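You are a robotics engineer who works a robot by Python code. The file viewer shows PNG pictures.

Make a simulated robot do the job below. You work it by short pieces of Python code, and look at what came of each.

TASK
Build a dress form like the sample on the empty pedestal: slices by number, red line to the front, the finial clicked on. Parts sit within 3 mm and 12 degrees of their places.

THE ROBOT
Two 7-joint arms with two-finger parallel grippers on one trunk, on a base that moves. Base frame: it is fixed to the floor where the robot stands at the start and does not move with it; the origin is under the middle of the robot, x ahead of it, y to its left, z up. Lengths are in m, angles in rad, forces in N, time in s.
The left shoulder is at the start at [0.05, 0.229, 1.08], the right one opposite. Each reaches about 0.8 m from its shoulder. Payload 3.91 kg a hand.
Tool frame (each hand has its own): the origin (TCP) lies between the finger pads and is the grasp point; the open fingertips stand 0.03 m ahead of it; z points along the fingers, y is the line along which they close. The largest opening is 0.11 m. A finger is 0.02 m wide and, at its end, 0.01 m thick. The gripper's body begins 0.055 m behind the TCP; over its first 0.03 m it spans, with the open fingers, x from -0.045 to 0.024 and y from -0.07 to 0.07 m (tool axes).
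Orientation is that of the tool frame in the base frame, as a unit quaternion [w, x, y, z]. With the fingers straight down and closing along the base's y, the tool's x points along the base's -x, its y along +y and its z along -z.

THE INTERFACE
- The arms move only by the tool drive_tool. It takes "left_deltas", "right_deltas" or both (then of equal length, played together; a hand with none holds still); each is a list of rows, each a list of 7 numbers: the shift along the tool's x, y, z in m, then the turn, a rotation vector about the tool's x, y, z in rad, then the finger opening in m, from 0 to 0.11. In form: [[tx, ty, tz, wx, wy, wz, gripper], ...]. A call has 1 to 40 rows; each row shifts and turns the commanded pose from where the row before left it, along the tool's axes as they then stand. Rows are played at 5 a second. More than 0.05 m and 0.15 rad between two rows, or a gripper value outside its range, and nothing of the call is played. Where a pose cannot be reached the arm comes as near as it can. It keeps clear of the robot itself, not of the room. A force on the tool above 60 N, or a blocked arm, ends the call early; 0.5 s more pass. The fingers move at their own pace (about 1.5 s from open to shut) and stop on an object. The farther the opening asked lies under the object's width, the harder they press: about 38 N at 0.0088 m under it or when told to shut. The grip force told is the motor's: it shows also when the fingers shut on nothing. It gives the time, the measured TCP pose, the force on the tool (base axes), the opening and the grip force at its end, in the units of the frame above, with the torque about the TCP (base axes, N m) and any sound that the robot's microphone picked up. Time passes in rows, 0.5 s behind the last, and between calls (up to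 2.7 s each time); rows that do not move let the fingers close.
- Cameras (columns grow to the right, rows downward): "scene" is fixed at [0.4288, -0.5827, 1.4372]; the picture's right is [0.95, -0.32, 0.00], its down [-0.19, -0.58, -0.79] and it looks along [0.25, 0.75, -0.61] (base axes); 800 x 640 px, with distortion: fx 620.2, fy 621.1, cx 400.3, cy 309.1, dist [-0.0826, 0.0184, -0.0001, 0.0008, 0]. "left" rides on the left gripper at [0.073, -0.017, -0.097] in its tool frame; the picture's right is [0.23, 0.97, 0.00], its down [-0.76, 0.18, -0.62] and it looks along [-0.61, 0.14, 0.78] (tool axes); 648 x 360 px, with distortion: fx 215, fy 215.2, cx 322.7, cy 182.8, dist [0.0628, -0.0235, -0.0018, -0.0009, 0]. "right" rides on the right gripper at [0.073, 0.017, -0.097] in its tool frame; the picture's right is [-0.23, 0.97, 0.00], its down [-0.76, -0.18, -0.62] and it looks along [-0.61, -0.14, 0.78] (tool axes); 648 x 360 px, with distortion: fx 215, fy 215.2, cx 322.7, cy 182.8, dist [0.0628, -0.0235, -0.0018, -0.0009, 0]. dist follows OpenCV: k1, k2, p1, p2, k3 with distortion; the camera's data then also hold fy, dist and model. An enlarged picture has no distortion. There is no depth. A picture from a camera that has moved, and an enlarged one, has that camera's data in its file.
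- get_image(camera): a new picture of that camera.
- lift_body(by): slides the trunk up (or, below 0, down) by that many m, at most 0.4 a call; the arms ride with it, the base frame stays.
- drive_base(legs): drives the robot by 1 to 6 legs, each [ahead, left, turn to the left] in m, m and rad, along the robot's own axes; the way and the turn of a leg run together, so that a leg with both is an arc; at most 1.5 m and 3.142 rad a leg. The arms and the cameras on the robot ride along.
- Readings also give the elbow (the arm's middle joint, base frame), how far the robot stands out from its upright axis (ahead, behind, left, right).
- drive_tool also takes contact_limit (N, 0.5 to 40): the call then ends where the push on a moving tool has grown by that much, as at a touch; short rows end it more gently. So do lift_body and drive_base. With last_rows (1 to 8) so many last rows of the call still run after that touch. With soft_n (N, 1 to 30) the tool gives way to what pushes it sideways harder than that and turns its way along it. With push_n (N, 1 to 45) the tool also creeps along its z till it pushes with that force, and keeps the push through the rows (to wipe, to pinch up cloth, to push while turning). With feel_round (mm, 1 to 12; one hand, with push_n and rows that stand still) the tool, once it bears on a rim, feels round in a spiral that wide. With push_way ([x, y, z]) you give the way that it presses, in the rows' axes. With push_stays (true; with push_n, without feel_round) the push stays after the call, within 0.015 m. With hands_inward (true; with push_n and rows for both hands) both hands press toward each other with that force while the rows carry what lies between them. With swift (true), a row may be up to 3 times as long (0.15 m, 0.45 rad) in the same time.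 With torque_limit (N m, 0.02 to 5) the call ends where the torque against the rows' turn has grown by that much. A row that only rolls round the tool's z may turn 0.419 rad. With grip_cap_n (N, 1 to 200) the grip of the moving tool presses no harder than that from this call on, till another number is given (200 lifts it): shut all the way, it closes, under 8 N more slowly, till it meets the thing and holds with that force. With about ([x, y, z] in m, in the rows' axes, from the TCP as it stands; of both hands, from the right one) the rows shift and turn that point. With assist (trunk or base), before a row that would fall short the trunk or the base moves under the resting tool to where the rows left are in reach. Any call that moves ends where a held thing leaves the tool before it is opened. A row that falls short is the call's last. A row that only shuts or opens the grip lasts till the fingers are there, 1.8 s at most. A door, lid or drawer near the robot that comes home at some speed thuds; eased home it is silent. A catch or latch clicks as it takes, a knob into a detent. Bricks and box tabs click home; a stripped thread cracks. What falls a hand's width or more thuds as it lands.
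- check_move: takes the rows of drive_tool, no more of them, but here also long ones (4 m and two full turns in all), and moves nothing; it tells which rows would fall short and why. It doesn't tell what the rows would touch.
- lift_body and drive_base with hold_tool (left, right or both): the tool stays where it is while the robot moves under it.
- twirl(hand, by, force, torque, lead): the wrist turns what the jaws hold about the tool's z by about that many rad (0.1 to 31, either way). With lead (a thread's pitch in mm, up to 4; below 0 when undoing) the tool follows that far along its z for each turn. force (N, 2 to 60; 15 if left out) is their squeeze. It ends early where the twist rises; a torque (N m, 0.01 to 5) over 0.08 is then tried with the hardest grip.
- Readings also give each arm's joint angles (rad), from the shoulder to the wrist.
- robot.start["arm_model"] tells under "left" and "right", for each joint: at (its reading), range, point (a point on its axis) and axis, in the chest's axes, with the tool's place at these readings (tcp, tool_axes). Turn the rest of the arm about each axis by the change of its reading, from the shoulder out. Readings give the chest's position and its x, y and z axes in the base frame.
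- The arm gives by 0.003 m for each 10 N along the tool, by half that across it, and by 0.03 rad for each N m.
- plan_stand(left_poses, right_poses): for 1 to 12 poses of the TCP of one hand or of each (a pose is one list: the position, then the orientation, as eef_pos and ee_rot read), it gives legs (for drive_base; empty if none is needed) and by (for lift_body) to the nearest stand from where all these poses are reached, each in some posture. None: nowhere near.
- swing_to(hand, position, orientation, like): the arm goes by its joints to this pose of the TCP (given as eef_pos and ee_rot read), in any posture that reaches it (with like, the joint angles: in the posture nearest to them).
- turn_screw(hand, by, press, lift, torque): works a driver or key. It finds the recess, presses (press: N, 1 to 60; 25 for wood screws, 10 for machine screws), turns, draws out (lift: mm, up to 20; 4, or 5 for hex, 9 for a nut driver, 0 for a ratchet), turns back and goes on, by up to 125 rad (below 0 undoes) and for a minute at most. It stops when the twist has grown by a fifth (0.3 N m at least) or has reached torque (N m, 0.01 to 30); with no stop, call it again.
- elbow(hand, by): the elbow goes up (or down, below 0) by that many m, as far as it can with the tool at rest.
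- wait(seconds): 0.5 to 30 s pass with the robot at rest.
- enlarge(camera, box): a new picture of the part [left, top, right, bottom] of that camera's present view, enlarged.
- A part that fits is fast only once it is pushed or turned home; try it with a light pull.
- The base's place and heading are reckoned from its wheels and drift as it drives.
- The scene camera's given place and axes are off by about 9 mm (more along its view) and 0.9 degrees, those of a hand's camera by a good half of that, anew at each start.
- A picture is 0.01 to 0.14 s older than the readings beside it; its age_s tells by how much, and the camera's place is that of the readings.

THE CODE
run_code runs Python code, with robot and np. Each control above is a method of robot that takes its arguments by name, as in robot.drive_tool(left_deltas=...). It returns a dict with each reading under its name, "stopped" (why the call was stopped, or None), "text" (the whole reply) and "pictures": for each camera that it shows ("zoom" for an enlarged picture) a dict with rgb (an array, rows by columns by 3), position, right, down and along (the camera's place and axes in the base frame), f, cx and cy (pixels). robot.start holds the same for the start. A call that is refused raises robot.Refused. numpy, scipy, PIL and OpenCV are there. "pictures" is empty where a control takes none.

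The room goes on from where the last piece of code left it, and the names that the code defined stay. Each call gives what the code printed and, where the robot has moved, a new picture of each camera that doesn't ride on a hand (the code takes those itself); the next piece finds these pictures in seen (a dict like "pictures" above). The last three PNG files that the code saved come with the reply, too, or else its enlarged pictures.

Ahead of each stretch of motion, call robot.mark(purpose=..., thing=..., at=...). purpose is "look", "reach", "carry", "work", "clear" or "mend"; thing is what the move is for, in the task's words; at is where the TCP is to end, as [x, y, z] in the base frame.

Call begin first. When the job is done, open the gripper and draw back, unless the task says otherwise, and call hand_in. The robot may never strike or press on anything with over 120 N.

Request:
begin()

```text
The code runs in /workdir/runs/start0.
t: 0.0
left_eef_pos: [0.3658, 0.4611, 1.1145]
left_ee_rot: [0.0, -0.001, 1.0, 0.0]
left_ft_force: [-0.6, 0.8, 0.5]
left_wrist_torque: [0.01, -0.01, -0.01]
left_grip_width: 0.11
left_finger_force: 0.1
left_joint angles: [-0.047, 2.059, 0.321, 1.613, 2.082, -1.785, 0.192]
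left_elbow: [0.0751, 0.4994, 1.2295]
right_eef_pos: [0.4169, 0.0066, 1.0108]
right_ee_rot: [0.0, 0.0, 1.0, 0.0]
right_ft_force: [-0.2, -0.4, -0.4]
right_wrist_torque: [0.0, 0.02, 0.0]
right_grip_width: 0.1102
right_finger_force: 0.0
right_joint angles: [1.593, 0.187, -1.211, 1.607, -1.534, 1.934, -1.71]
right_elbow: [0.3595, -0.2675, 1.096]
trunk travel left (down, up): [-0.3, 0.203]
robot x, y, heading: [0.0006, -0.002, -0.004]
stands out: [0.461, 0.295, 0.565, 0.33]
chest position: [0.0003, 0.0004, 1.0803]
chest axes: [[1.0, 0.0, 0.0], [0.0, 1.0, 0.0], [0.0, 0.0, 1.0]]
at 0 s; pictures: scene
```

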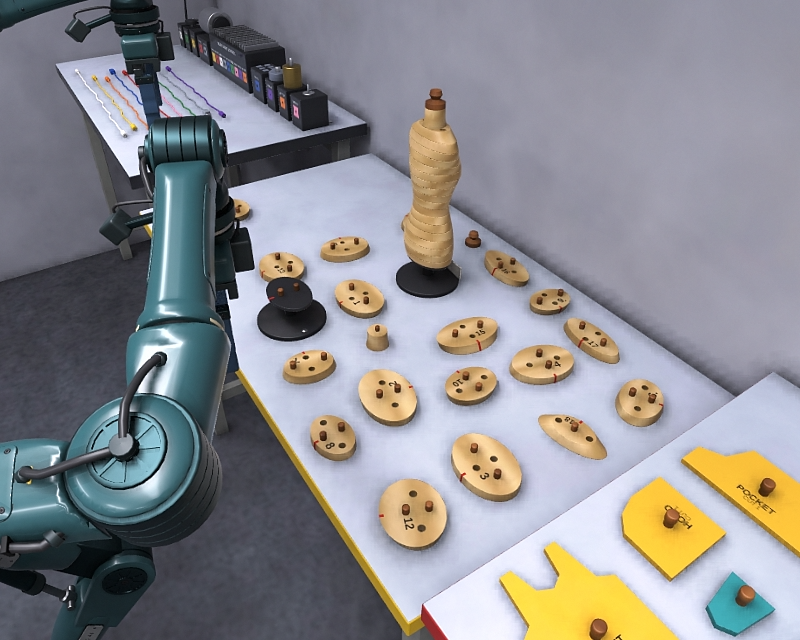

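```python
import json, pickle
from PIL import Image
print(robot.start.keys())
print({k:(v if k!='rgb' else v.shape) for k,v in robot.start['pictures']['scene'].items()})
print(robot.start['arm_model'])
def save(p,name,scale=1):
    im=Image.fromarray(p['rgb'] if isinstance(p,dict) else p)
    if scale!=1: im=im.resize((int(im.width*scale),int(im.height*scale)),Image.LANCZOS)
    im.save(name)
L0=robot.get_image(camera='left'); R0=robot.get_image(camera='right')
print(L0['text']); print(L0['pictures'].keys())
save(L0['pictures']['left'],'l.png',2); save(R0['pictures']['right'],'r.png',2)
print({k:(v if k!='rgb' else v.shape) for k,v in R0['pictures']['right'].items()})
```

```text
dict_keys(['stopped', 'text', 't', 'left_eef_pos', 'left_ee_rot', 'left_ft_force', 'left_wrist_torque', 'left_grip_width', 'left_finger_force', 'left_joint angles', 'left_elbow', 'right_eef_pos', 'right_ee_rot', 'right_ft_force', 'right_wrist_torque', 'right_grip_width', 'right_finger_force', 'right_joint angles', 'right_elbow', 'trunk travel left (down, up)', 'robot x, y, heading', 'stands out', 'chest position', 'chest axes', 'pictures', 'arm_model'])
{'position': array([ 0.4288, -0.5827,  1.4372]), 'right': array([ 0.9488, -0.3159,  0.    ]), 'down': array([-0.192 , -0.5767, -0.7941]), 'along': array([ 0.2509,  0.7534, -0.6078]), 'f': 620.2, 'cx': 400.3, 'cy': 309.1, 'fy': 621.1, 'dist': array([-0.0826,  0.0184, -0.0001,  0.0008,  0.    ]), 'model': 'radial', 'age_s': 0.041, 'rgb': (640, 800, 3)}
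{'left': {'at': [-0.04782, 2.05931, 0.32166, 1.61321, 2.08235, -1.78582, 0.19129], 'range': [[-1.15192, 2.96706], [-0.40143, 2.56563], [-2.56563, 2.56563], [0.03491, 2.51327], [-2.86234, 2.86234], [-2.00713, 2.00713], [-3.00197, 3.00197]], 'point': [[0.05, 0.1646, 0.0], [0.05, 0.229, 0.0], [0.0521, 0.3111, 0.0436], [0.0762, 0.4998, 0.15], [0.1695, 0.4995, 0.18], [0.3652, 0.4616, 0.2236], [0.3652, 0.4616, 0.1686]], 'axis': [[0.0, -1.0, 0.0], [0.9989, 0.0, -0.0479], [-0.0225, -0.883, -0.4688], [0.2757, 0.4453, -0.8519], [-0.9592, 0.1858, -0.2133], [-0.1901, -0.9818, 0.0], [0.0, 0.0, 1.0]], 'slides': [False, False, False, False, False, False, False], 'tcp': [0.3652, 0.4616, 0.0336], 'tool_axes': [[-1.0, 0.0, 0.0], [0.0, 1.0, 0.0], [0.0, 0.0, -1.0]]}, 'right': {'at': [1.59331, 0.18623, -1.21091, 1.6071, -1.53327, 1.93365, -1.70972], 'range': [[-1.15192, 2.96706], [-0.40143, 2.56563], [-2.56563, 2.56563], [0.03491, 2.51327], [-2.86234, 2.86234], [-2.00713, 2.00713], [-3.00197, 3.00197]], 'point': [[0.05, -0.1646, 0.0], [0.05, -0.229, 0.0], [0.1414, -0.2462, 0.0021], [0.3579, -0.268, 0.014], [0.3901, -0.1821, 0.0487], [0.4165, 0.0067, 0.1212], [0.4165, 0.0067, 0.0662]], 'axis': [[0.0, -1.0, 0.0], [0.0225, 0.0, -0.9997], [0.9825, -0.1851, 0.0221], [-0.0862, -0.3461, 0.9342], [0.1295, 0.9259, 0.355], [-0.9904, 0.1385, 0.0], [0.0, 0.0, -1.0]], 'slides': [False, False, False, False, False, False, False], 'tcp': [0.4165, 0.0067, -0.0688], 'tool_axes': [[-1.0, 0.0001, 0.0], [0.0001, 1.0, 0.0], [0.0, 0.0, -1.0]]}}
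taken
dict_keys(['left'])
{'position': array([0.3438, 0.0237, 1.1096]), 'right': array([ 2.268e-01,  9.739e-01, -7.000e-04]), 'down': array([ 0.7613, -0.1768,  0.6238]), 'along': array([ 0.6075, -0.142 , -0.7816]), 'f': 215.0, 'cx': 322.7, 'cy': 182.8, 'fy': 215.2, 'dist': array([ 0.0628, -0.0235, -0.0018, -0.0009,  0.    ]), 'model': 'radial', 'age_s': 0.043, 'rgb': (360, 648, 3)}
at 0 s; pictures: l.png, r.png
```

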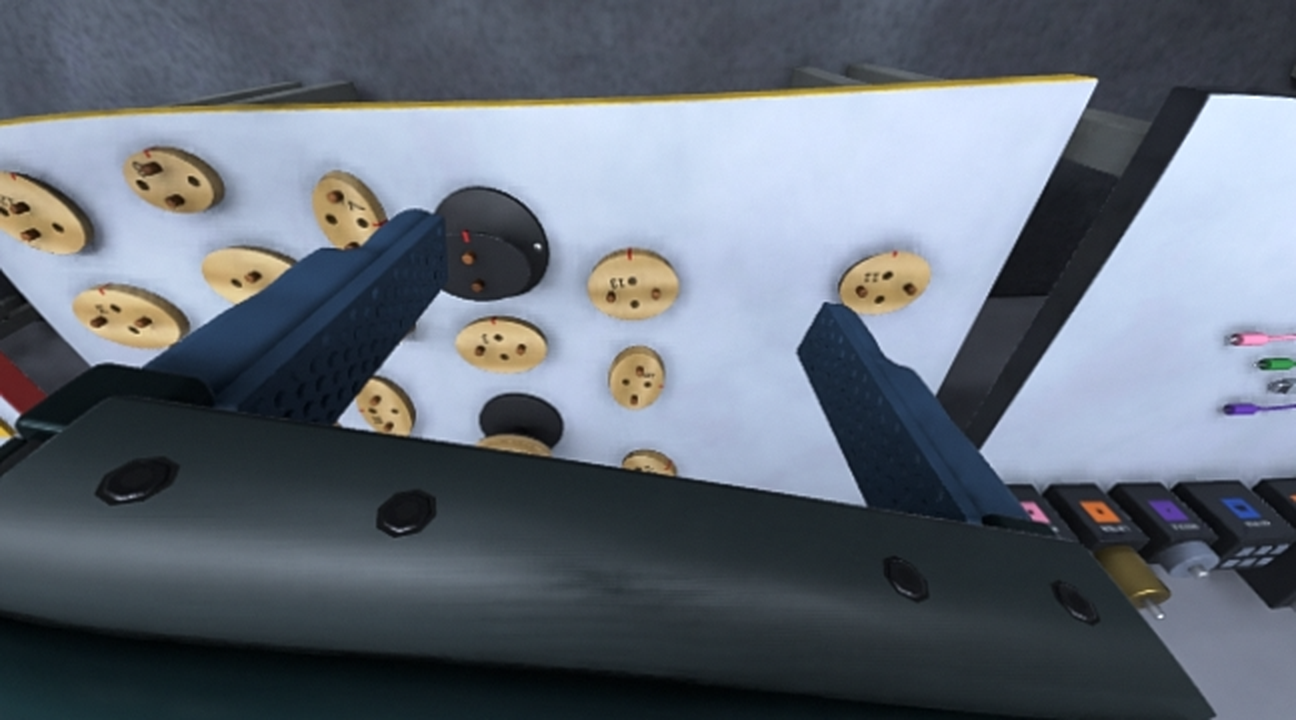

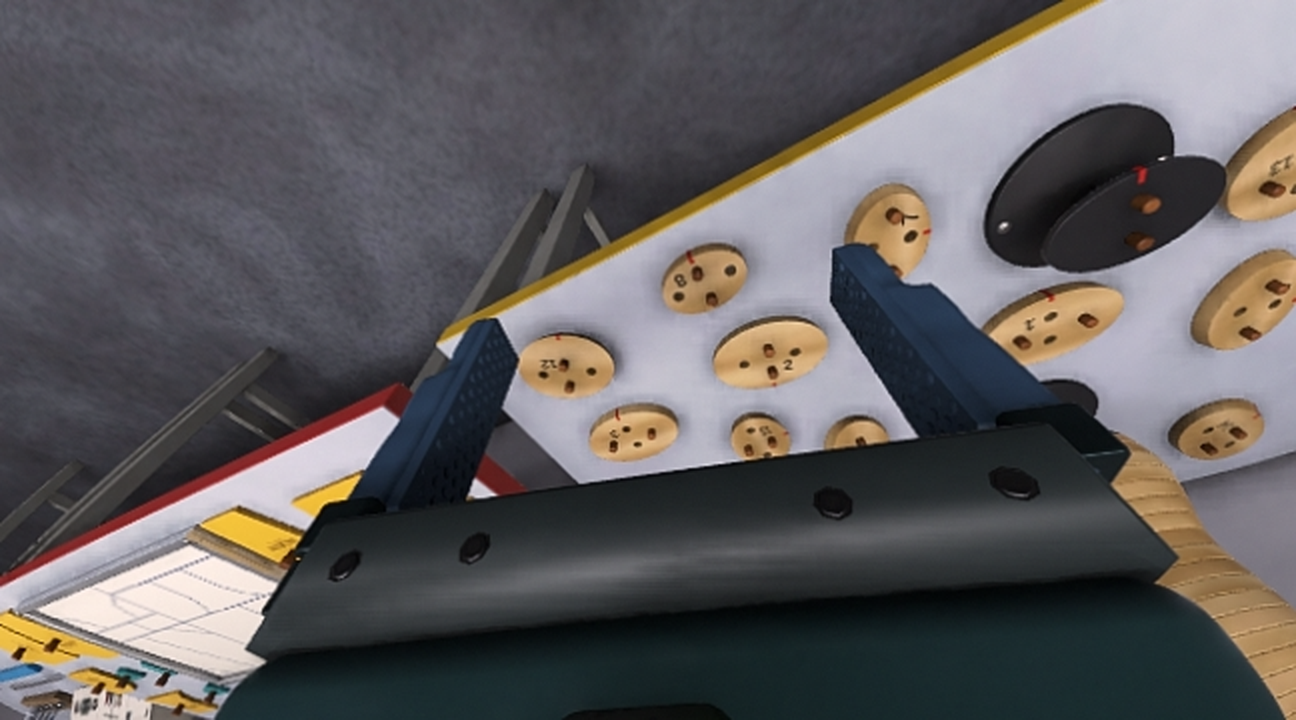

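```python
Z={}
def zoom(cam,box,name=None):
    r=robot.enlarge(camera=cam,box=box)
    p=r['pictures']['zoom']
    if name: save(p,name)
    return p
Z['a']=zoom('scene',[350,70,520,310],'a.png')
Z['b']=zoom('scene',[230,220,410,360],'b.png')
Z['c']=zoom('scene',[440,220,660,380],'c.png')
print({k:(v if k!='rgb' else v.shape) for k,v in Z['a'].items()})
```

```text
{'position': array([ 0.4288, -0.5827,  1.4372]), 'right': array([ 0.9488, -0.3159,  0.    ]), 'down': array([-0.192 , -0.5767, -0.7941]), 'along': array([ 0.2509,  0.7534, -0.6078]), 'f': 1632.5, 'cx': 307.3, 'cy': 637.6, 'age_s': 0.041, 'rgb': (640, 800, 3)}
at 0 s; pictures: a.png, b.png, c.png
```

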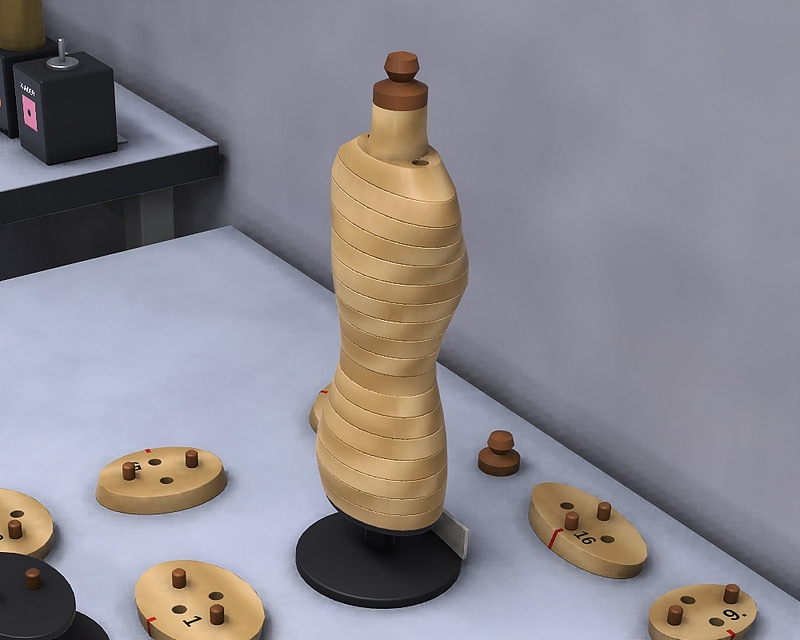

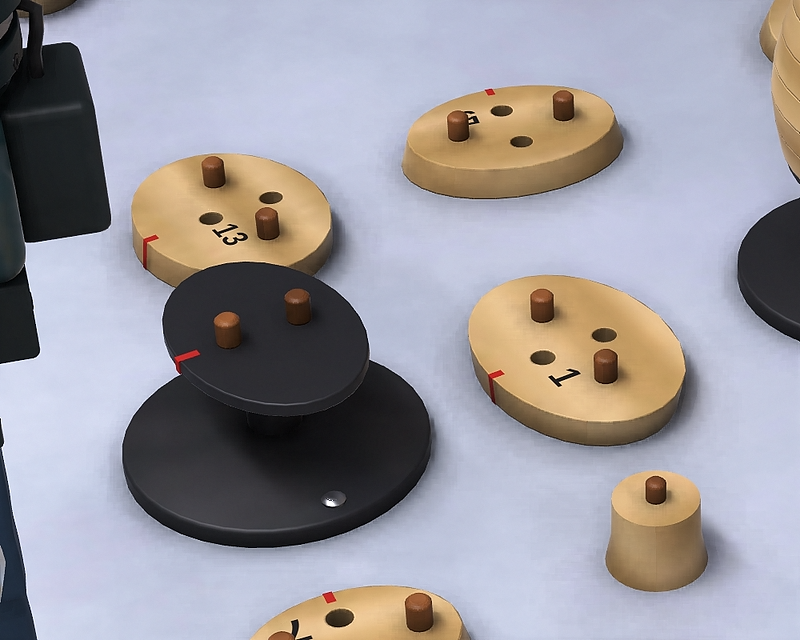

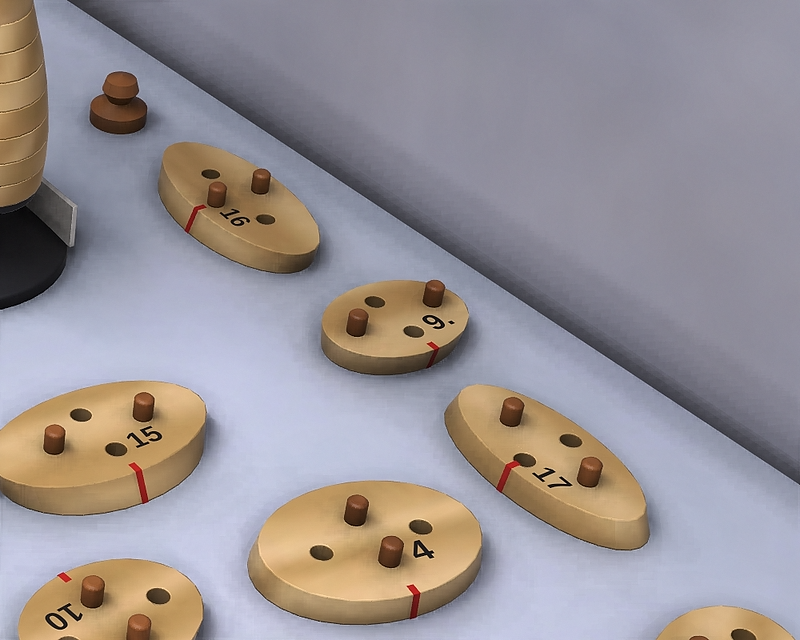

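```python
Z['d']=zoom('scene',[270,330,450,474],'a.png')
Z['e']=zoom('scene',[360,410,540,560],'b.png')
Z['f']=zoom('scene',[500,330,680,474],'c.png')
```

```text
at 0 s; pictures: a.png, b.png, c.png
```

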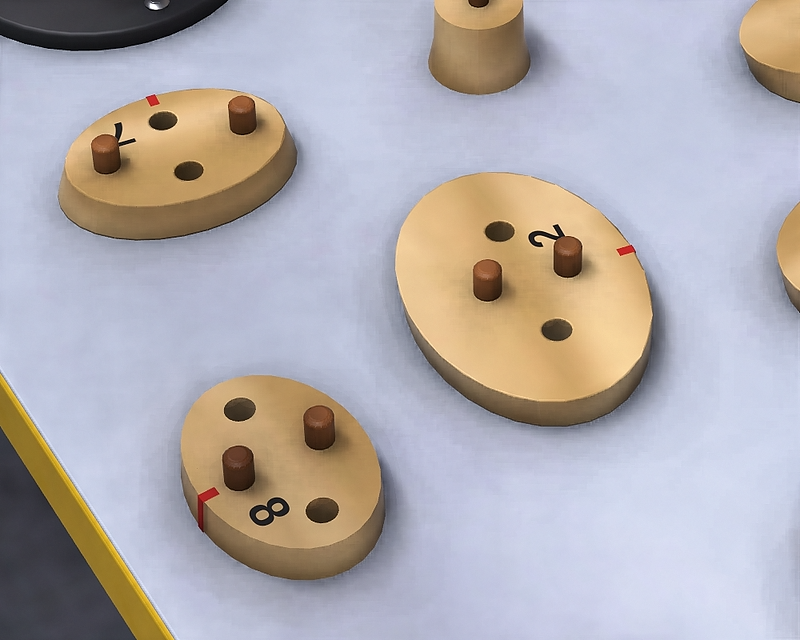

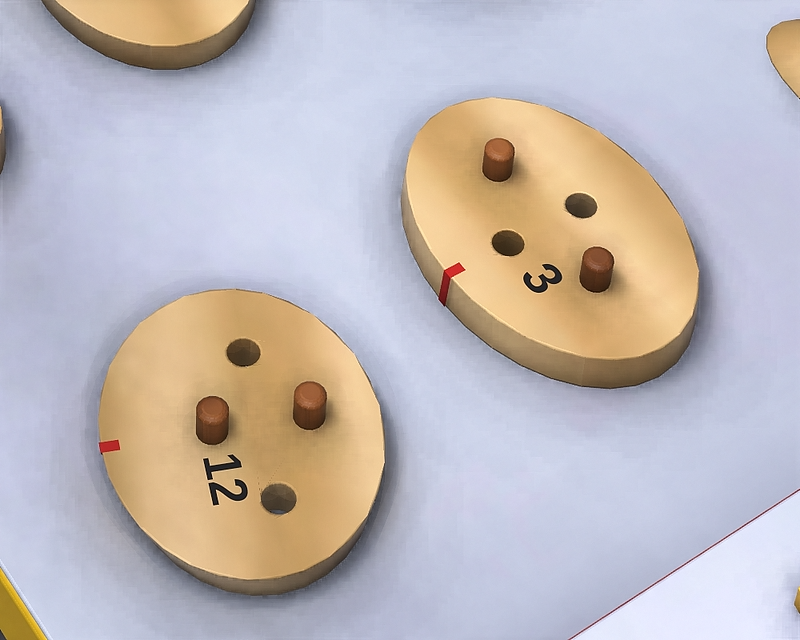

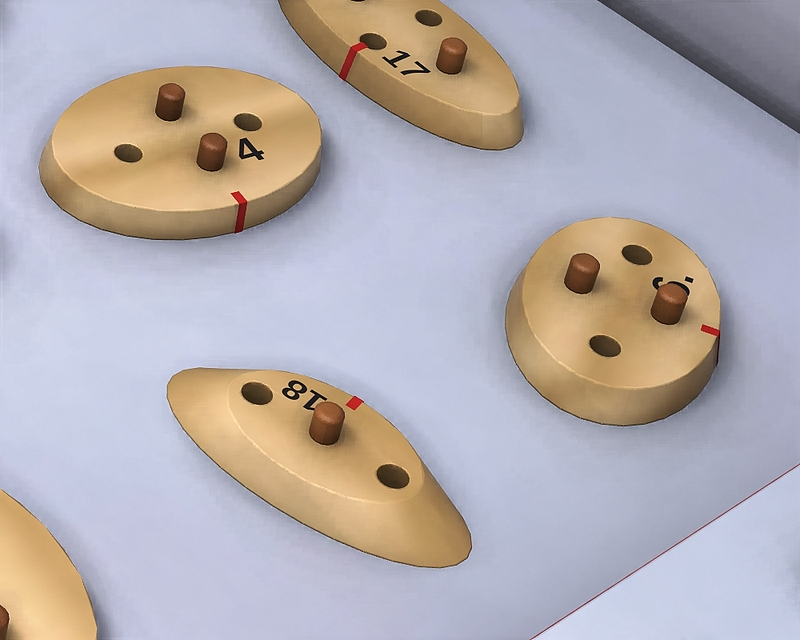

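```python
Z['l1']=zoom('left',[270,90,480,260],'a.png')
Z['l2']=zoom('left',[180,70,360,240],'b.png')
Z['r1']=zoom('right',[470,30,648,250],'c.png')
```

```text
at 0 s; pictures: a.png, b.png, c.png
```

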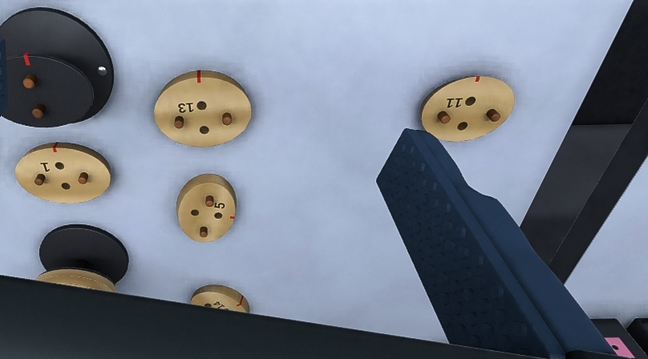

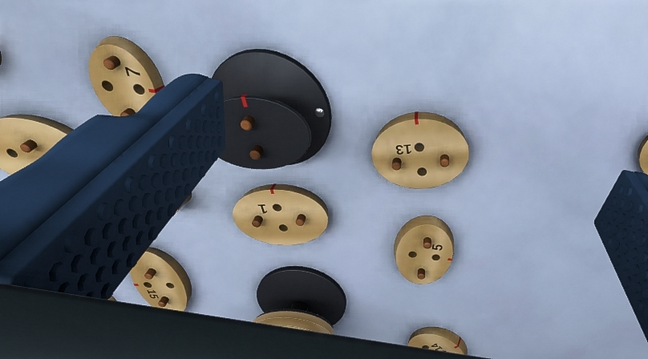

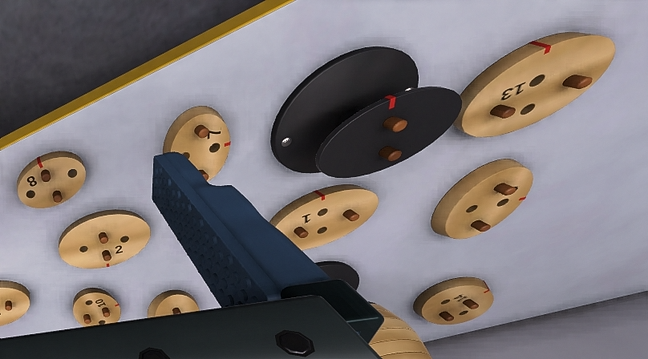

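```python
import cv2
from scipy.spatial.transform import Rotation as Rot
from scipy.optimize import least_squares
def camR(p): return np.stack([p['right'],p['down'],p['along']],1)
def npt(p,uv):
    uv=np.atleast_2d(np.array(uv,float))
    K=np.array([[p['f'],0,p['cx']],[0,p.get('fy',p['f']),p['cy']],[0,0,1]])
    if 'dist' in p and p['dist'] is not None:
        n=cv2.undistortPointsIter(uv.reshape(-1,1,2),K,np.array(p['dist']),None,None,(3,50,1e-9)).reshape(-1,2)
    else:
        n=(uv-K[:2,2])/[K[0,0],K[1,1]]
    return np.c_[n,np.ones(len(n))]
def ray(p,uv):
    d=npt(p,uv)@camR(p).T
    return np.array(p['position']),d/np.linalg.norm(d,axis=1,keepdims=True)
def onz(p,uv,z):
    o,d=ray(p,uv); return o+d*((z-o[2])/d[:,2])[:,None]
def tri(obs):
    A=np.zeros((3,3));b=np.zeros(3);rs=[]
    for p,uv in obs:
        o,d=ray(p,uv);d=d[0];M=np.eye(3)-np.outer(d,d);A+=M;b+=M@o;rs.append((o,M))
    X=np.linalg.solve(A,b)
    return X,[np.linalg.norm(M@(X-o)) for o,M in rs]
np.set_printoptions(precision=4,suppress=True,linewidth=150)
for a,b,c in [((210,218),(202,105),(537,80)),((271,198),(204,129),(527,109)),((542,358),(59,166),(322,212)),((604,335),(66,186),(321,230))]:
    print(tri([(Z['b'],a),(Z['l1'],b),(Z['r1'],c)]))
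print('ped peg',tri([(Z['b'],(227,318)),(Z['l2'],(246,125)),(Z['r1'],(402,125))]))
print('ped peg',tri([(Z['b'],(297,295)),(Z['l2'],(255,155)),(Z['r1'],(397,155))]))
print('screw',tri([(Z['b'],(333,498)),(Z['r1'],(286,141))]))
S0=robot.start['pictures']['scene']
```

```text
(array([0.526 , 0.4814, 0.7557]), [np.float64(0.007628734371013636), np.float64(0.0012181451974279107), np.float64(0.007415150089894659)])
(array([0.555 , 0.49  , 0.7555]), [np.float64(0.007580574504576111), np.float64(0.0012414091486899381), np.float64(0.00724084977837717)])
(array([0.6406, 0.3323, 0.757 ]), [np.float64(0.008817631897977064), np.float64(0.002568725573451793), np.float64(0.006633913870902966)])
(array([0.6702, 0.3411, 0.7559]), [np.float64(0.008564999972394651), np.float64(0.0027200799643756286), np.float64(0.0061852277924760585)])
ped peg (array([0.5108, 0.3169, 0.8153]), [np.float64(0.006848004914142495), np.float64(0.0005290920904567222), np.float64(0.007164492520765846)])
ped peg (array([0.54  , 0.3248, 0.8151]), [np.float64(0.007209124701860689), np.float64(0.00039395597936227767), np.float64(0.0069066684543818944)])
screw (array([0.5392, 0.2727, 0.7517]), [np.float64(0.007875649304649662), np.float64(0.007875649304649651)])
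at 0 s; pictures: none, as the robot has not moved
```

```python
pts={'1':(360,297),'2':(388,394),'3':(487,463),'4':(543,361),'5':(345,246),'6':(640,398),'7':(309,363),'8':(333,434),'9':(549,299),'10':(471,384),'12':(413,512),'13':(282,264),'15':(467,332),'16':(507,265),'17':(591,337),'18':(573,430),'neck':(377,342),'fin':(473,241),'sample':(427,279)}
for k,v in pts.items(): print(k,onz(S0,v,0.756)[0])
for v in [(236,373),(410,625),(372,154),(735,394)]: print('corner',onz(S0,v,0.74)[0])
print('11',onz(Z['l1'],(467,110),0.756),'14',onz(Z['r1'],(455,302),0.756))
print(onz(L0['pictures']['left'],[(549,40),(5,64),(470,207)],0.74))
a=zoom('scene',[400,150,500,300],'a.png')
b=zoom('scene',[510,270,590,334],'b.png')
c=zoom('scene',[600,370,680,434],'c.png')
```

```text
1 [0.6507 0.3203 0.756 ]
2 [0.6244 0.0645 0.756 ]
3 [ 0.7132 -0.105   0.756 ]
4 [0.8874 0.0556 0.756 ]
5 [0.6688 0.5035 0.756 ]
6 [ 0.989  -0.0682  0.756 ]
7 [0.5235 0.1719 0.756 ]
8 [0.5251 0.0126 0.756 ]
9 [0.9813 0.2038 0.756 ]
10 [0.7541 0.0442 0.756 ]
12 [ 0.5911 -0.1465  0.756 ]
13 [0.5319 0.4775 0.756 ]
15 [0.7987 0.1637 0.756 ]
16 [0.9579 0.3317 0.756 ]
17 [0.996  0.0834 0.756 ]
18 [ 0.8566 -0.091   0.756 ]
neck [0.6437 0.1874 0.756 ]
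fin [0.9305 0.4375 0.756 ]
sample [0.789 0.336 0.756]
corner [0.4064 0.2033 0.74  ]
corner [ 0.5423 -0.2761  0.74  ]
corner [0.865  0.9752 0.74  ]
corner [ 1.1545 -0.0998  0.74  ]
11 [[0.4648 0.768  0.756 ]] 14 [[0.8631 0.5815 0.756 ]]
[[ 0.2491  0.8483  0.74  ]
 [ 0.5154 -0.1318  0.74  ]
 [ 0.6473  0.9816  0.74  ]]
at 0 s; pictures: a.png, b.png, c.png
```

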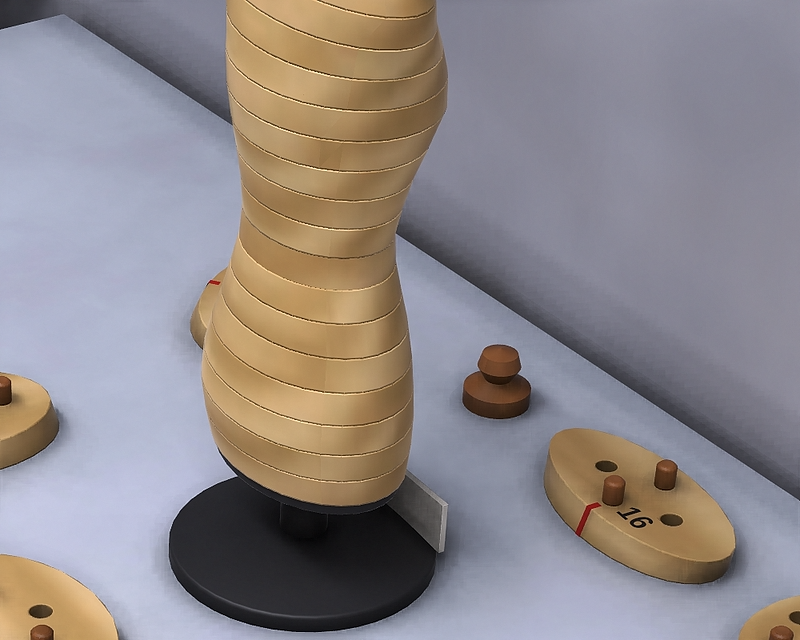

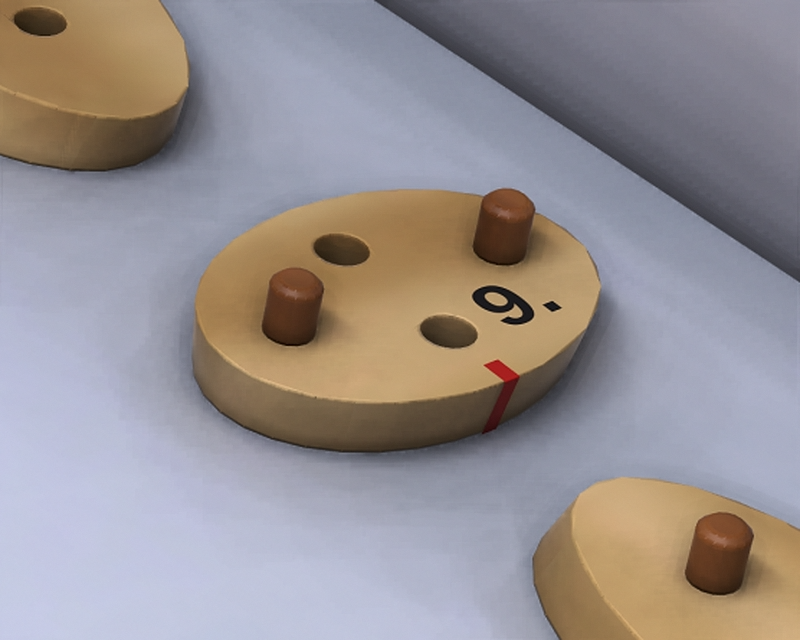

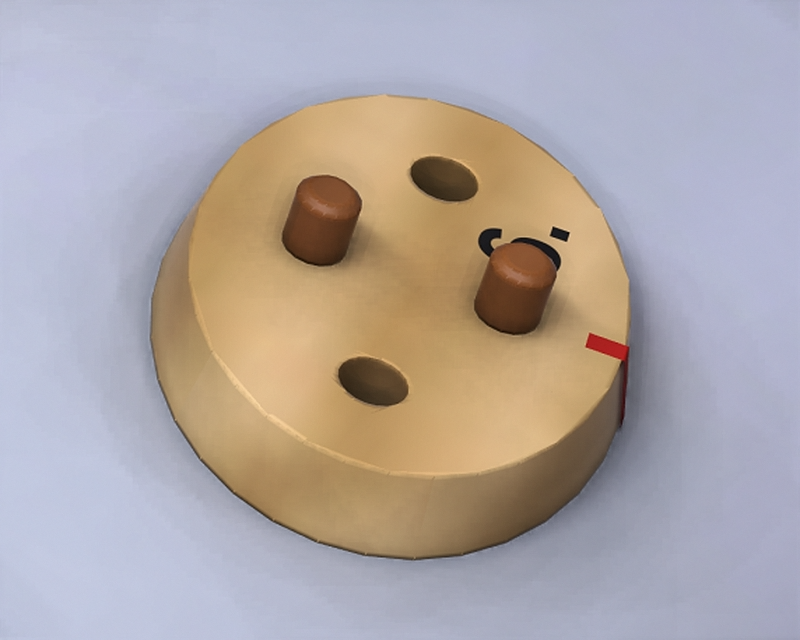

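```python
a=zoom('scene',[0,380,320,640],'a.png')
b=zoom('scene',[60,150,400,420],'b.png')
def quat(R): 
    q=Rot.from_matrix(R).as_quat(); return [q[3],q[0],q[1],q[2]]
def Rq(q): return Rot.from_quat([q[1],q[2],q[3],q[0]]).as_matrix()
RD=np.diag([-1.,1,-1])
def Rtool(yaw,tilt=0):
    # yaw: heading of -x tool; tilt: fingers lean forward (toward heading)
    return Rot.from_euler('z',yaw).as_matrix()@Rot.from_euler('y',-tilt).as_matrix()@RD
print(Rtool(0,0.5))
for nm,p in [('9',[0.9813,0.2038,0.775]),('17',[0.996,0.083,0.775]),('fin',[0.93,0.4375,0.785]),('1',[0.65,0.32,0.775])]:
  for tl in [0,0.4,0.8]:
    for hand in ['left','right']:
      r=robot.plan_stand(**{hand+'_poses':[p+quat(Rtool(0.25,tl))]})
      print(nm,tl,hand,r['text'])
```

```text
[[-0.8776  0.      0.4794]
 [ 0.      1.      0.    ]
 [-0.4794  0.     -0.8776]]
9 0 left legs: [[0.225, 0.075, 0.0], [0.0, 0.0, -1.047]]
by: -0.1
9 0 right legs: [[0.225, 0.15, 0.0], [0.0, 0.0, 1.047]]
by: -0.1
9 0.4 left legs: [[0.225, 0.0, 0.0], [0.0, 0.0, -1.047]]
by: 0.0
9 0.4 right legs: [[0.225, 0.15, 0.0], [0.0, 0.0, 1.047]]
by: -0.1
9 0.8 left legs: [[0.225, 0.0, 0.0], [0.0, 0.0, -0.524]]
by: -0.1
9 0.8 right legs: [[0.3, 0.075, 0.0], [0.0, 0.0, 0.524]]
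by: -0.1
17 0 left legs: [[0.225, 0.0, 0.0], [0.0, 0.0, -1.047]]
by: -0.1
17 0 right legs: [[0.225, 0.15, 0.0], [0.0, 0.0, 1.047]]
by: -0.1
17 0.4 left legs: [[0.225, 0.0, 0.0], [0.0, 0.0, -1.047]]
by: 0.0
17 0.4 right legs: [[0.3, 0.075, 0.0], [0.0, 0.0, 0.524]]
by: -0.1
17 0.8 left legs: [[0.225, -0.075, 0.0], [0.0, 0.0, -0.524]]
by: -0.1
17 0.8 right legs: [[0.3, 0.15, 0.0], [0.0, 0.0, 0.262]]
by: -0.1
fin 0 left legs: [[0.225, 0.15, 0.0], [0.0, 0.0, -1.047]]
by: -0.1
fin 0 right legs: [[0.225, 0.15, 0.0], [0.0, 0.0, 1.571]]
by: -0.1
fin 0.4 left legs: [[0.225, 0.15, 0.0], [0.0, 0.0, -0.524]]
by: -0.1
fin 0.4 right legs: [[0.15, 0.45, 0.0], [0.0, 0.0, 1.047]]
by: -0.1
fin 0.8 left legs: [[0.3, 0.0, 0.0]]
by: -0.1
fin 0.8 right legs: [[0.225, 0.45, 0.0], [0.0, 0.0, 0.262]]
by: -0.1
1 0 left legs: [[0.15, 0.0, 0.0]]
by: 0.0
1 0 right legs: [[0.225, 0.225, 0.0], [0.0, 0.0, 0.262]]
by: 0.0
1 0.4 left legs: [[0.075, 0.0, 0.0]]
by: 0.0
1 0.4 right legs: [[0.15, 0.225, 0.0]]
by: -0.1
1 0.8 left legs: []
by: -0.1
1 0.8 right legs: [[0.15, 0.15, 0.0]]
by: -0.1
at 0 s; pictures: scene, a.png, b.png
```

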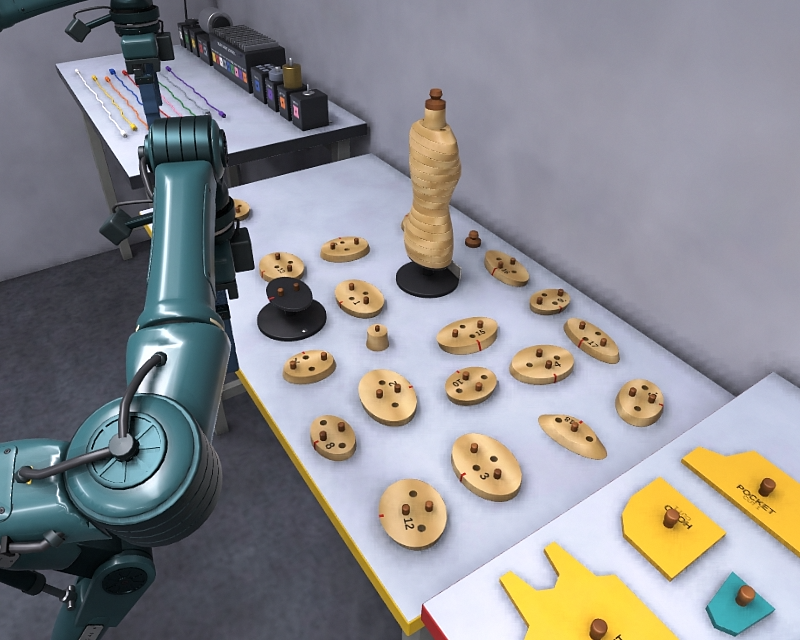

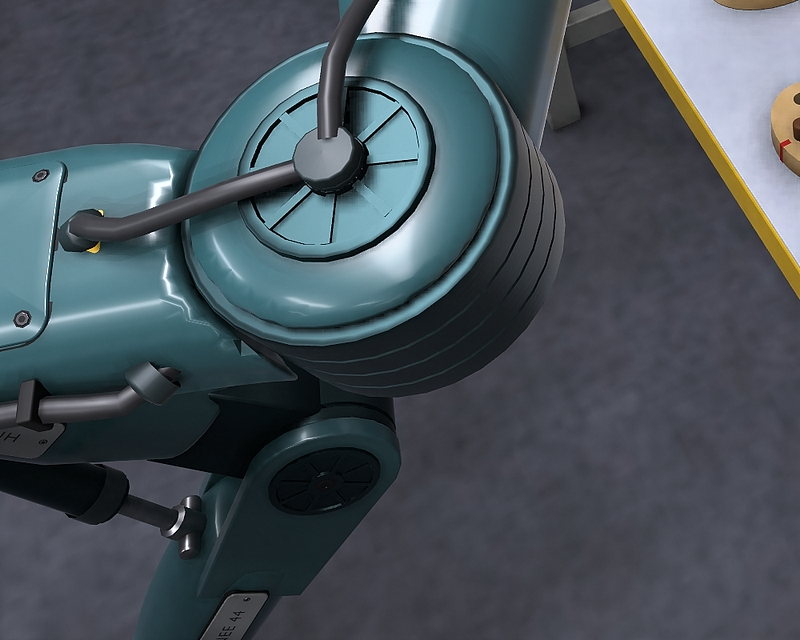

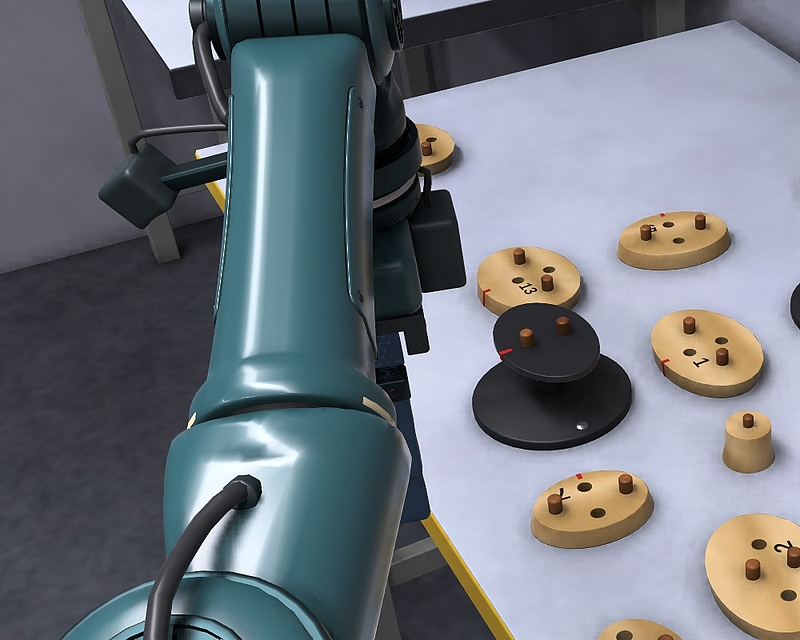

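```python
for p in [[1.05,0.2,0.775],[1.1,0.2,0.775],[1.2,0.2,0.775],[1.4,0.2,0.775]]:
    r=robot.plan_stand(right_poses=[p+quat(Rtool(0.25,0))]); print(p,r['text'].replace('\n',' '))
r=robot.plan_stand(right_poses=[[0.996,0.083,0.775]+quat(Rtool(0.25,0))],left_poses=[[0.8631,0.5815,0.775]+quat(Rtool(0.25,0))]); print(r['text'])
r=robot.plan_stand(right_poses=[[0.996,0.083,0.775]+quat(Rtool(0.25,0.6))],left_poses=[[0.8631,0.5815,0.775]+quat(Rtool(0.25,0.6))]); print(r['text'])
print(robot.check_move(right_deltas=[[-0.2,0.2,0.2,0,0,0,0.11]])['text'])
print(robot.check_move(right_deltas=[[-0.3,0.1,0.2,0,0,0,0.11]])['text'])
print(robot.check_move(right_deltas=[[-0.2,-0.2,0.2,0,0,0,0.11]])['text'])
```

```text
[1.05, 0.2, 0.775] legs: None by: None
[1.1, 0.2, 0.775] legs: None by: None
[1.2, 0.2, 0.775] legs: None by: None
[1.4, 0.2, 0.775] legs: None by: None
legs: None
by: None
legs: [[0.3, 0.15, 0.0], [0.0, 0.0, 0.262]]
by: -0.1
right hand would fall short: row 1 (row 1: joint 2 at its end (1 is at the shoulder); short by 0.137 m and 0.0 rad; no clear posture reaches the last pose from here; it does with the base 0.141 m ahead and 0.141 to the left; with assist the robot looks for a place from which the rows are in reach)
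right hand would fall short: row 1 (row 1: joint 2 at its end (1 is at the shoulder); short by 0.161 m and 0.0 rad; no clear posture reaches the last pose from here; it does with the base 0.141 m ahead and 0.141 to the left; with assist the robot looks for a place from which the rows are in reach)
every row is in reach
at 0 s; pictures: scene
```

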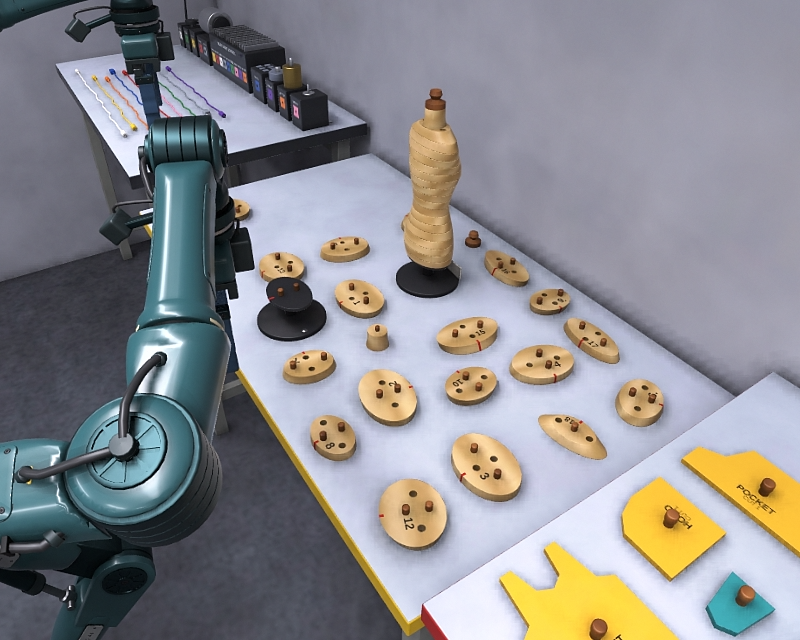

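```python
AM=robot.start['arm_model']
def rodr(a,t):
    x,y,z=a; c=np.cos(t); s=np.sin(t); C=1-c
    return np.array([[c+x*x*C,x*y*C-z*s,x*z*C+y*s],[y*x*C+z*s,c+y*y*C,y*z*C-x*s],[z*x*C-y*s,z*y*C+x*s,c+z*z*C]])
ARM={}
for h in AM:
    m=AM[h]; ax=np.array(m['axis']); ax/=np.linalg.norm(ax,axis=1,keepdims=True)
    ARM[h]=dict(at=np.array(m['at']),rng=np.array(m['range']),pt=np.array(m['point']),ax=ax,tcp=np.array(m['tcp']),R=np.array(m['tool_axes']).T)
def fk(h,q):
    m=ARM[h]; R=np.eye(3); t=np.zeros(3); P=[];A=[]
    for i in range(7):
        P.append(R@m['pt'][i]+t); A.append(R@m['ax'][i])
        Ri=rodr(m['ax'][i],q[i]-m['at'][i]); ti=m['pt'][i]-Ri@m['pt'][i]
        t=R@ti+t; R=R@Ri
    return R@m['tcp']+t,R@m['R'],np.array(P),np.array(A)
for q4 in [0.035,0.2,0.4,0.6,0.8,1.2,2.5]:
    q=ARM['right']['at'].copy(); q[3]=q4; _,_,P,_=fk('right',q); print(q4,np.linalg.norm(P[5]-P[1]))
print(fk('right',np.zeros(7))[:3]); print(fk('left',np.zeros(7))[:3])
N=np.array([0.968,0.252,0]);N/=np.linalg.norm(N);T=np.array([-N[1],N[0],0])
def W(n,t,z): return N*n+T*t+np.array([0,0,z])
TH=np.arctan2(N[1],N[0]);print(TH)
import time
# both hands stretched ahead, well above the table
for z in [0.8,1.0,1.2]:
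  for n in [0.85,0.9,0.93,0.96,0.99,1.02]:
    t0=time.time()
    r=robot.plan_stand(right_poses=[list(W(n,-0.23,z))+quat(Rtool(TH,0))],left_poses=[list(W(n,0.23,z))+quat(Rtool(TH,0))])
    lg=r.get('legs'); print(z,n,lg,r.get('by'), (np.array(lg[0][:2])@N[:2] if lg else None),round(time.time()-t0,1))
```

```text
0.035 0.6106144694062575
0.2 0.6109543800982511
0.4 0.6057980380465133
0.6 0.5945904575878697
0.8 0.5774437195470532
1.2 0.5260764502189503
2.5 0.23050418147300933
(array([ 0.0499, -0.2288, -0.8   ]), array([[-1.,  0.,  0.],
       [ 0.,  1.,  0.],
       [-0.,  0., -1.]]), array([[ 0.05  , -0.1646,  0.    ],
       [ 0.05  , -0.229 ,  0.    ],
       [ 0.05  , -0.229 , -0.093 ],
       [ 0.07  , -0.229 , -0.31  ],
       [ 0.05  , -0.2289, -0.4061],
       [ 0.0499, -0.2289, -0.61  ],
       [ 0.0499, -0.2289, -0.665 ]]))
(array([ 0.0501,  0.229 , -0.8   ]), array([[-1.    , -0.0001,  0.0001],
       [-0.0001,  1.    ,  0.0001],
       [-0.0001,  0.0001, -1.    ]]), array([[ 0.05  ,  0.1646,  0.    ],
       [ 0.05  ,  0.229 ,  0.    ],
       [ 0.05  ,  0.229 , -0.093 ],
       [ 0.07  ,  0.229 , -0.31  ],
       [ 0.05  ,  0.229 , -0.406 ],
       [ 0.0501,  0.229 , -0.61  ],
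       [ 0.0501,  0.229 , -0.665 ]]))
0.25467768003110314
0.8 0.85 [[0.3, 0.15, 0.0], [0.0, 0.0, 0.262]] -0.1 0.3281133894962508 0.3
0.8 0.9 [[0.3, 0.15, 0.0], [0.0, 0.0, 0.262]] -0.1 0.3281133894962508 0.3
0.8 0.93 [[0.3, 0.15, 0.0], [0.0, 0.0, 0.262]] -0.1 0.3281133894962508 0.3
0.8 0.96 None None None 0.3
0.8 0.99 None None None 0.2
0.8 1.02 None None None 0.2
1.0 0.85 [[0.3, 0.0, 0.0], [0.0, 0.0, 0.262]] 0.1 0.29032336474622555 0.3
1.0 0.9 [[0.3, 0.0, 0.0], [0.0, 0.0, 0.262]] 0.1 0.29032336474622555 0.3
1.0 0.93 None None None 0.3
1.0 0.96 None None None 0.3
1.0 0.99 None None None 0.3
1.0 1.02 None None None 0.3
1.2 0.85 [[0.3, 0.0, 0.0], [0.0, 0.0, 0.262]] 0.2 0.29032336474622555 0.2
1.2 0.9 [[0.3, 0.0, 0.0], [0.0, 0.0, 0.262]] 0.2 0.29032336474622555 0.2
1.2 0.93 None None None 0.2
1.2 0.96 None None None 0.2
1.2 0.99 None None None 0.2
1.2 1.02 None None None 0.2
at 0 s; pictures: scene
```

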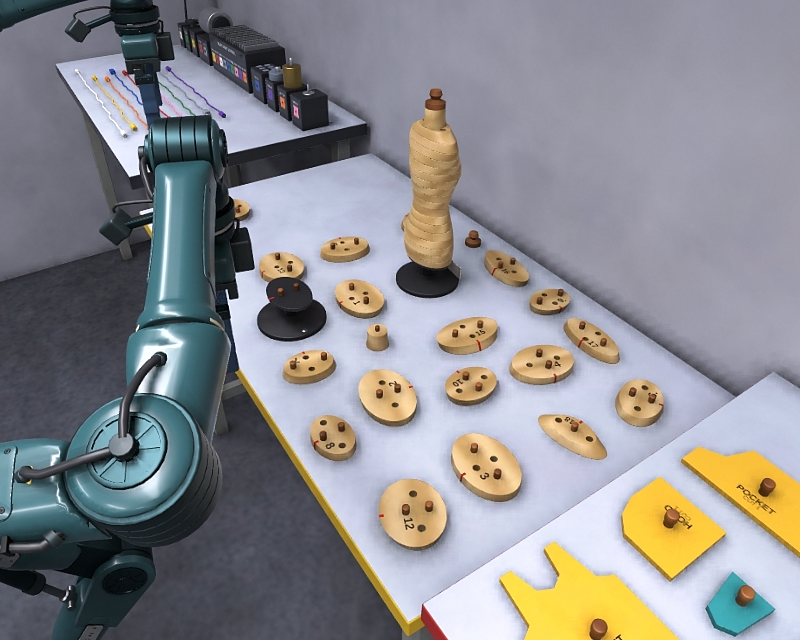

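```python
a=zoom('scene',[0,510,180,640],'a.png')
for y in [-0.16,-0.12,-0.08,-0.04,0]:
    o,d=ray(S0,(120,575)); s=(y-o[1])/d[0,1]; print(y,o+s*d[0])
b=zoom('left',[0,0,330,180],'b.png')
c=zoom('left',[330,0,648,180],'c.png')
```

```text
-0.16 [ 0.2474 -0.16    0.8096]
-0.12 [ 0.2302 -0.12    0.7503]
-0.08 [ 0.213  -0.08    0.6909]
-0.04 [ 0.1959 -0.04    0.6315]
0 [0.1787 0.     0.5721]
at 0 s; pictures: a.png, b.png, c.png
```

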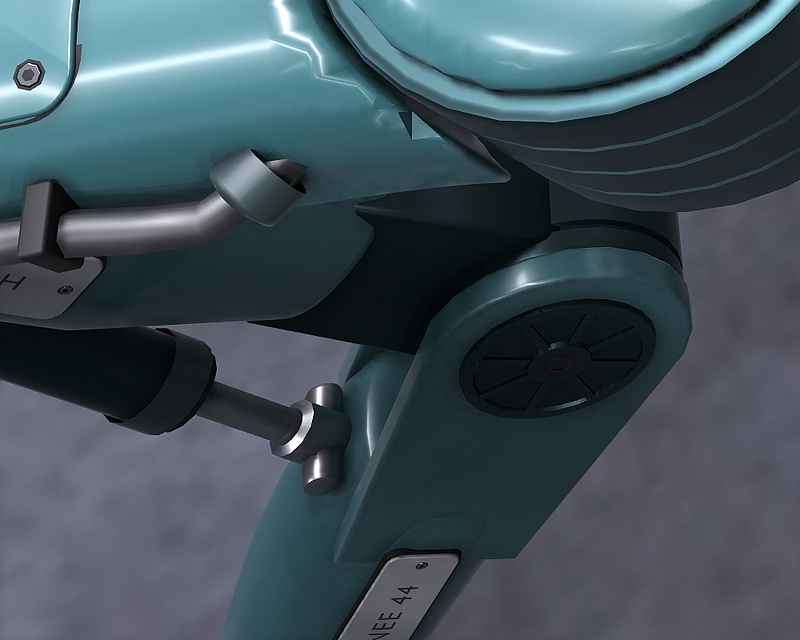

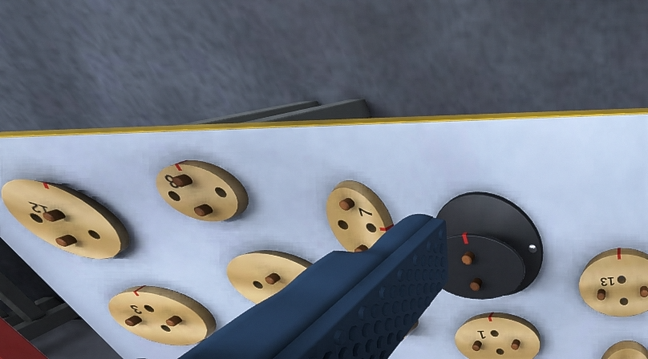

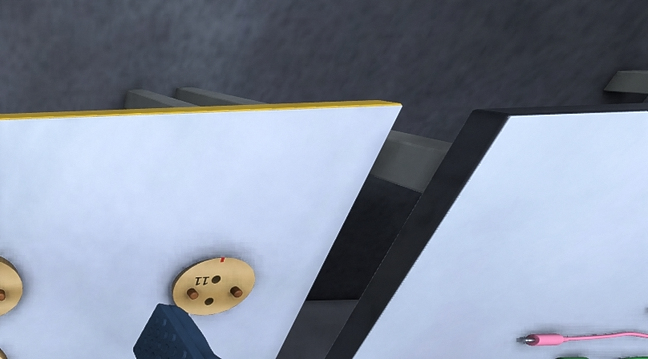

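```python
def poses_for(h,x,y,yaw,by):
    Rb=Rot.from_euler('z',yaw).as_matrix(); c=np.array([x,y,1.08+by]); out=[]
    for q in [[1.57,0,0,0.75,0,0,0],[0.3,1.5,0,0.75,0,0,0],[2.3,0.2,0,0.75,0,0,0],[0.0,0.3,0,0.75,0,0,0],[1.2,0.0,0,0.75,0,0,0],[-0.9,0.4,0,0.75,0,0,0]]:
        p,R,_,_=fk(h,np.array(q,float)); out.append(list(c+Rb@p)+quat(Rb@R))
    return out
def probe(x,y,yaw,by):
    r=robot.plan_stand(right_poses=poses_for('right',x,y,yaw,by),left_poses=poses_for('left',x,y,yaw,by))
    return r.get('legs'),r.get('by')
print(probe(0.15,0.15,0.262,0))
for (x,y) in [(0.225,0.0),(0.225,0.15),(0.3,0),(0.3,0.075),(0.3,0.15),(0.3,0.225),(0.3,0.3),(0.375,0.075)]:
    print('n=%.3f'%(np.array([x,y])@N[:2]),[ (by,probe(x,y,0.262,by)) for by in [-0.2,-0.1,0,0.1,0.2]])
```

```text
(None, None)
n=0.218 [(-0.2, (None, None)), (-0.1, (None, None)), (0, (None, None)), (0.1, (None, None)), (0.2, (None, None))]
n=0.256 [(-0.2, (None, None)), (-0.1, (None, None)), (0, (None, None)), (0.1, (None, None)), (0.2, (None, None))]
n=0.290 [(-0.2, (None, None)), (-0.1, (None, None)), (0, (None, None)), (0.1, (None, None)), (0.2, (None, None))]
n=0.309 [(-0.2, (None, None)), (-0.1, (None, None)), (0, (None, None)), (0.1, (None, None)), (0.2, (None, None))]
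n=0.328 [(-0.2, (None, None)), (-0.1, (None, None)), (0, (None, None)), (0.1, (None, None)), (0.2, (None, None))]
n=0.347 [(-0.2, (None, None)), (-0.1, (None, None)), (0, (None, None)), (0.1, (None, None)), (0.2, (None, None))]
n=0.366 [(-0.2, (None, None)), (-0.1, (None, None)), (0, (None, None)), (0.1, (None, None)), (0.2, (None, None))]
n=0.382 [(-0.2, (None, None)), (-0.1, (None, None)), (0, (None, None)), (0.1, (None, None)), (0.2, (None, None))]
at 0 s; pictures: scene
```

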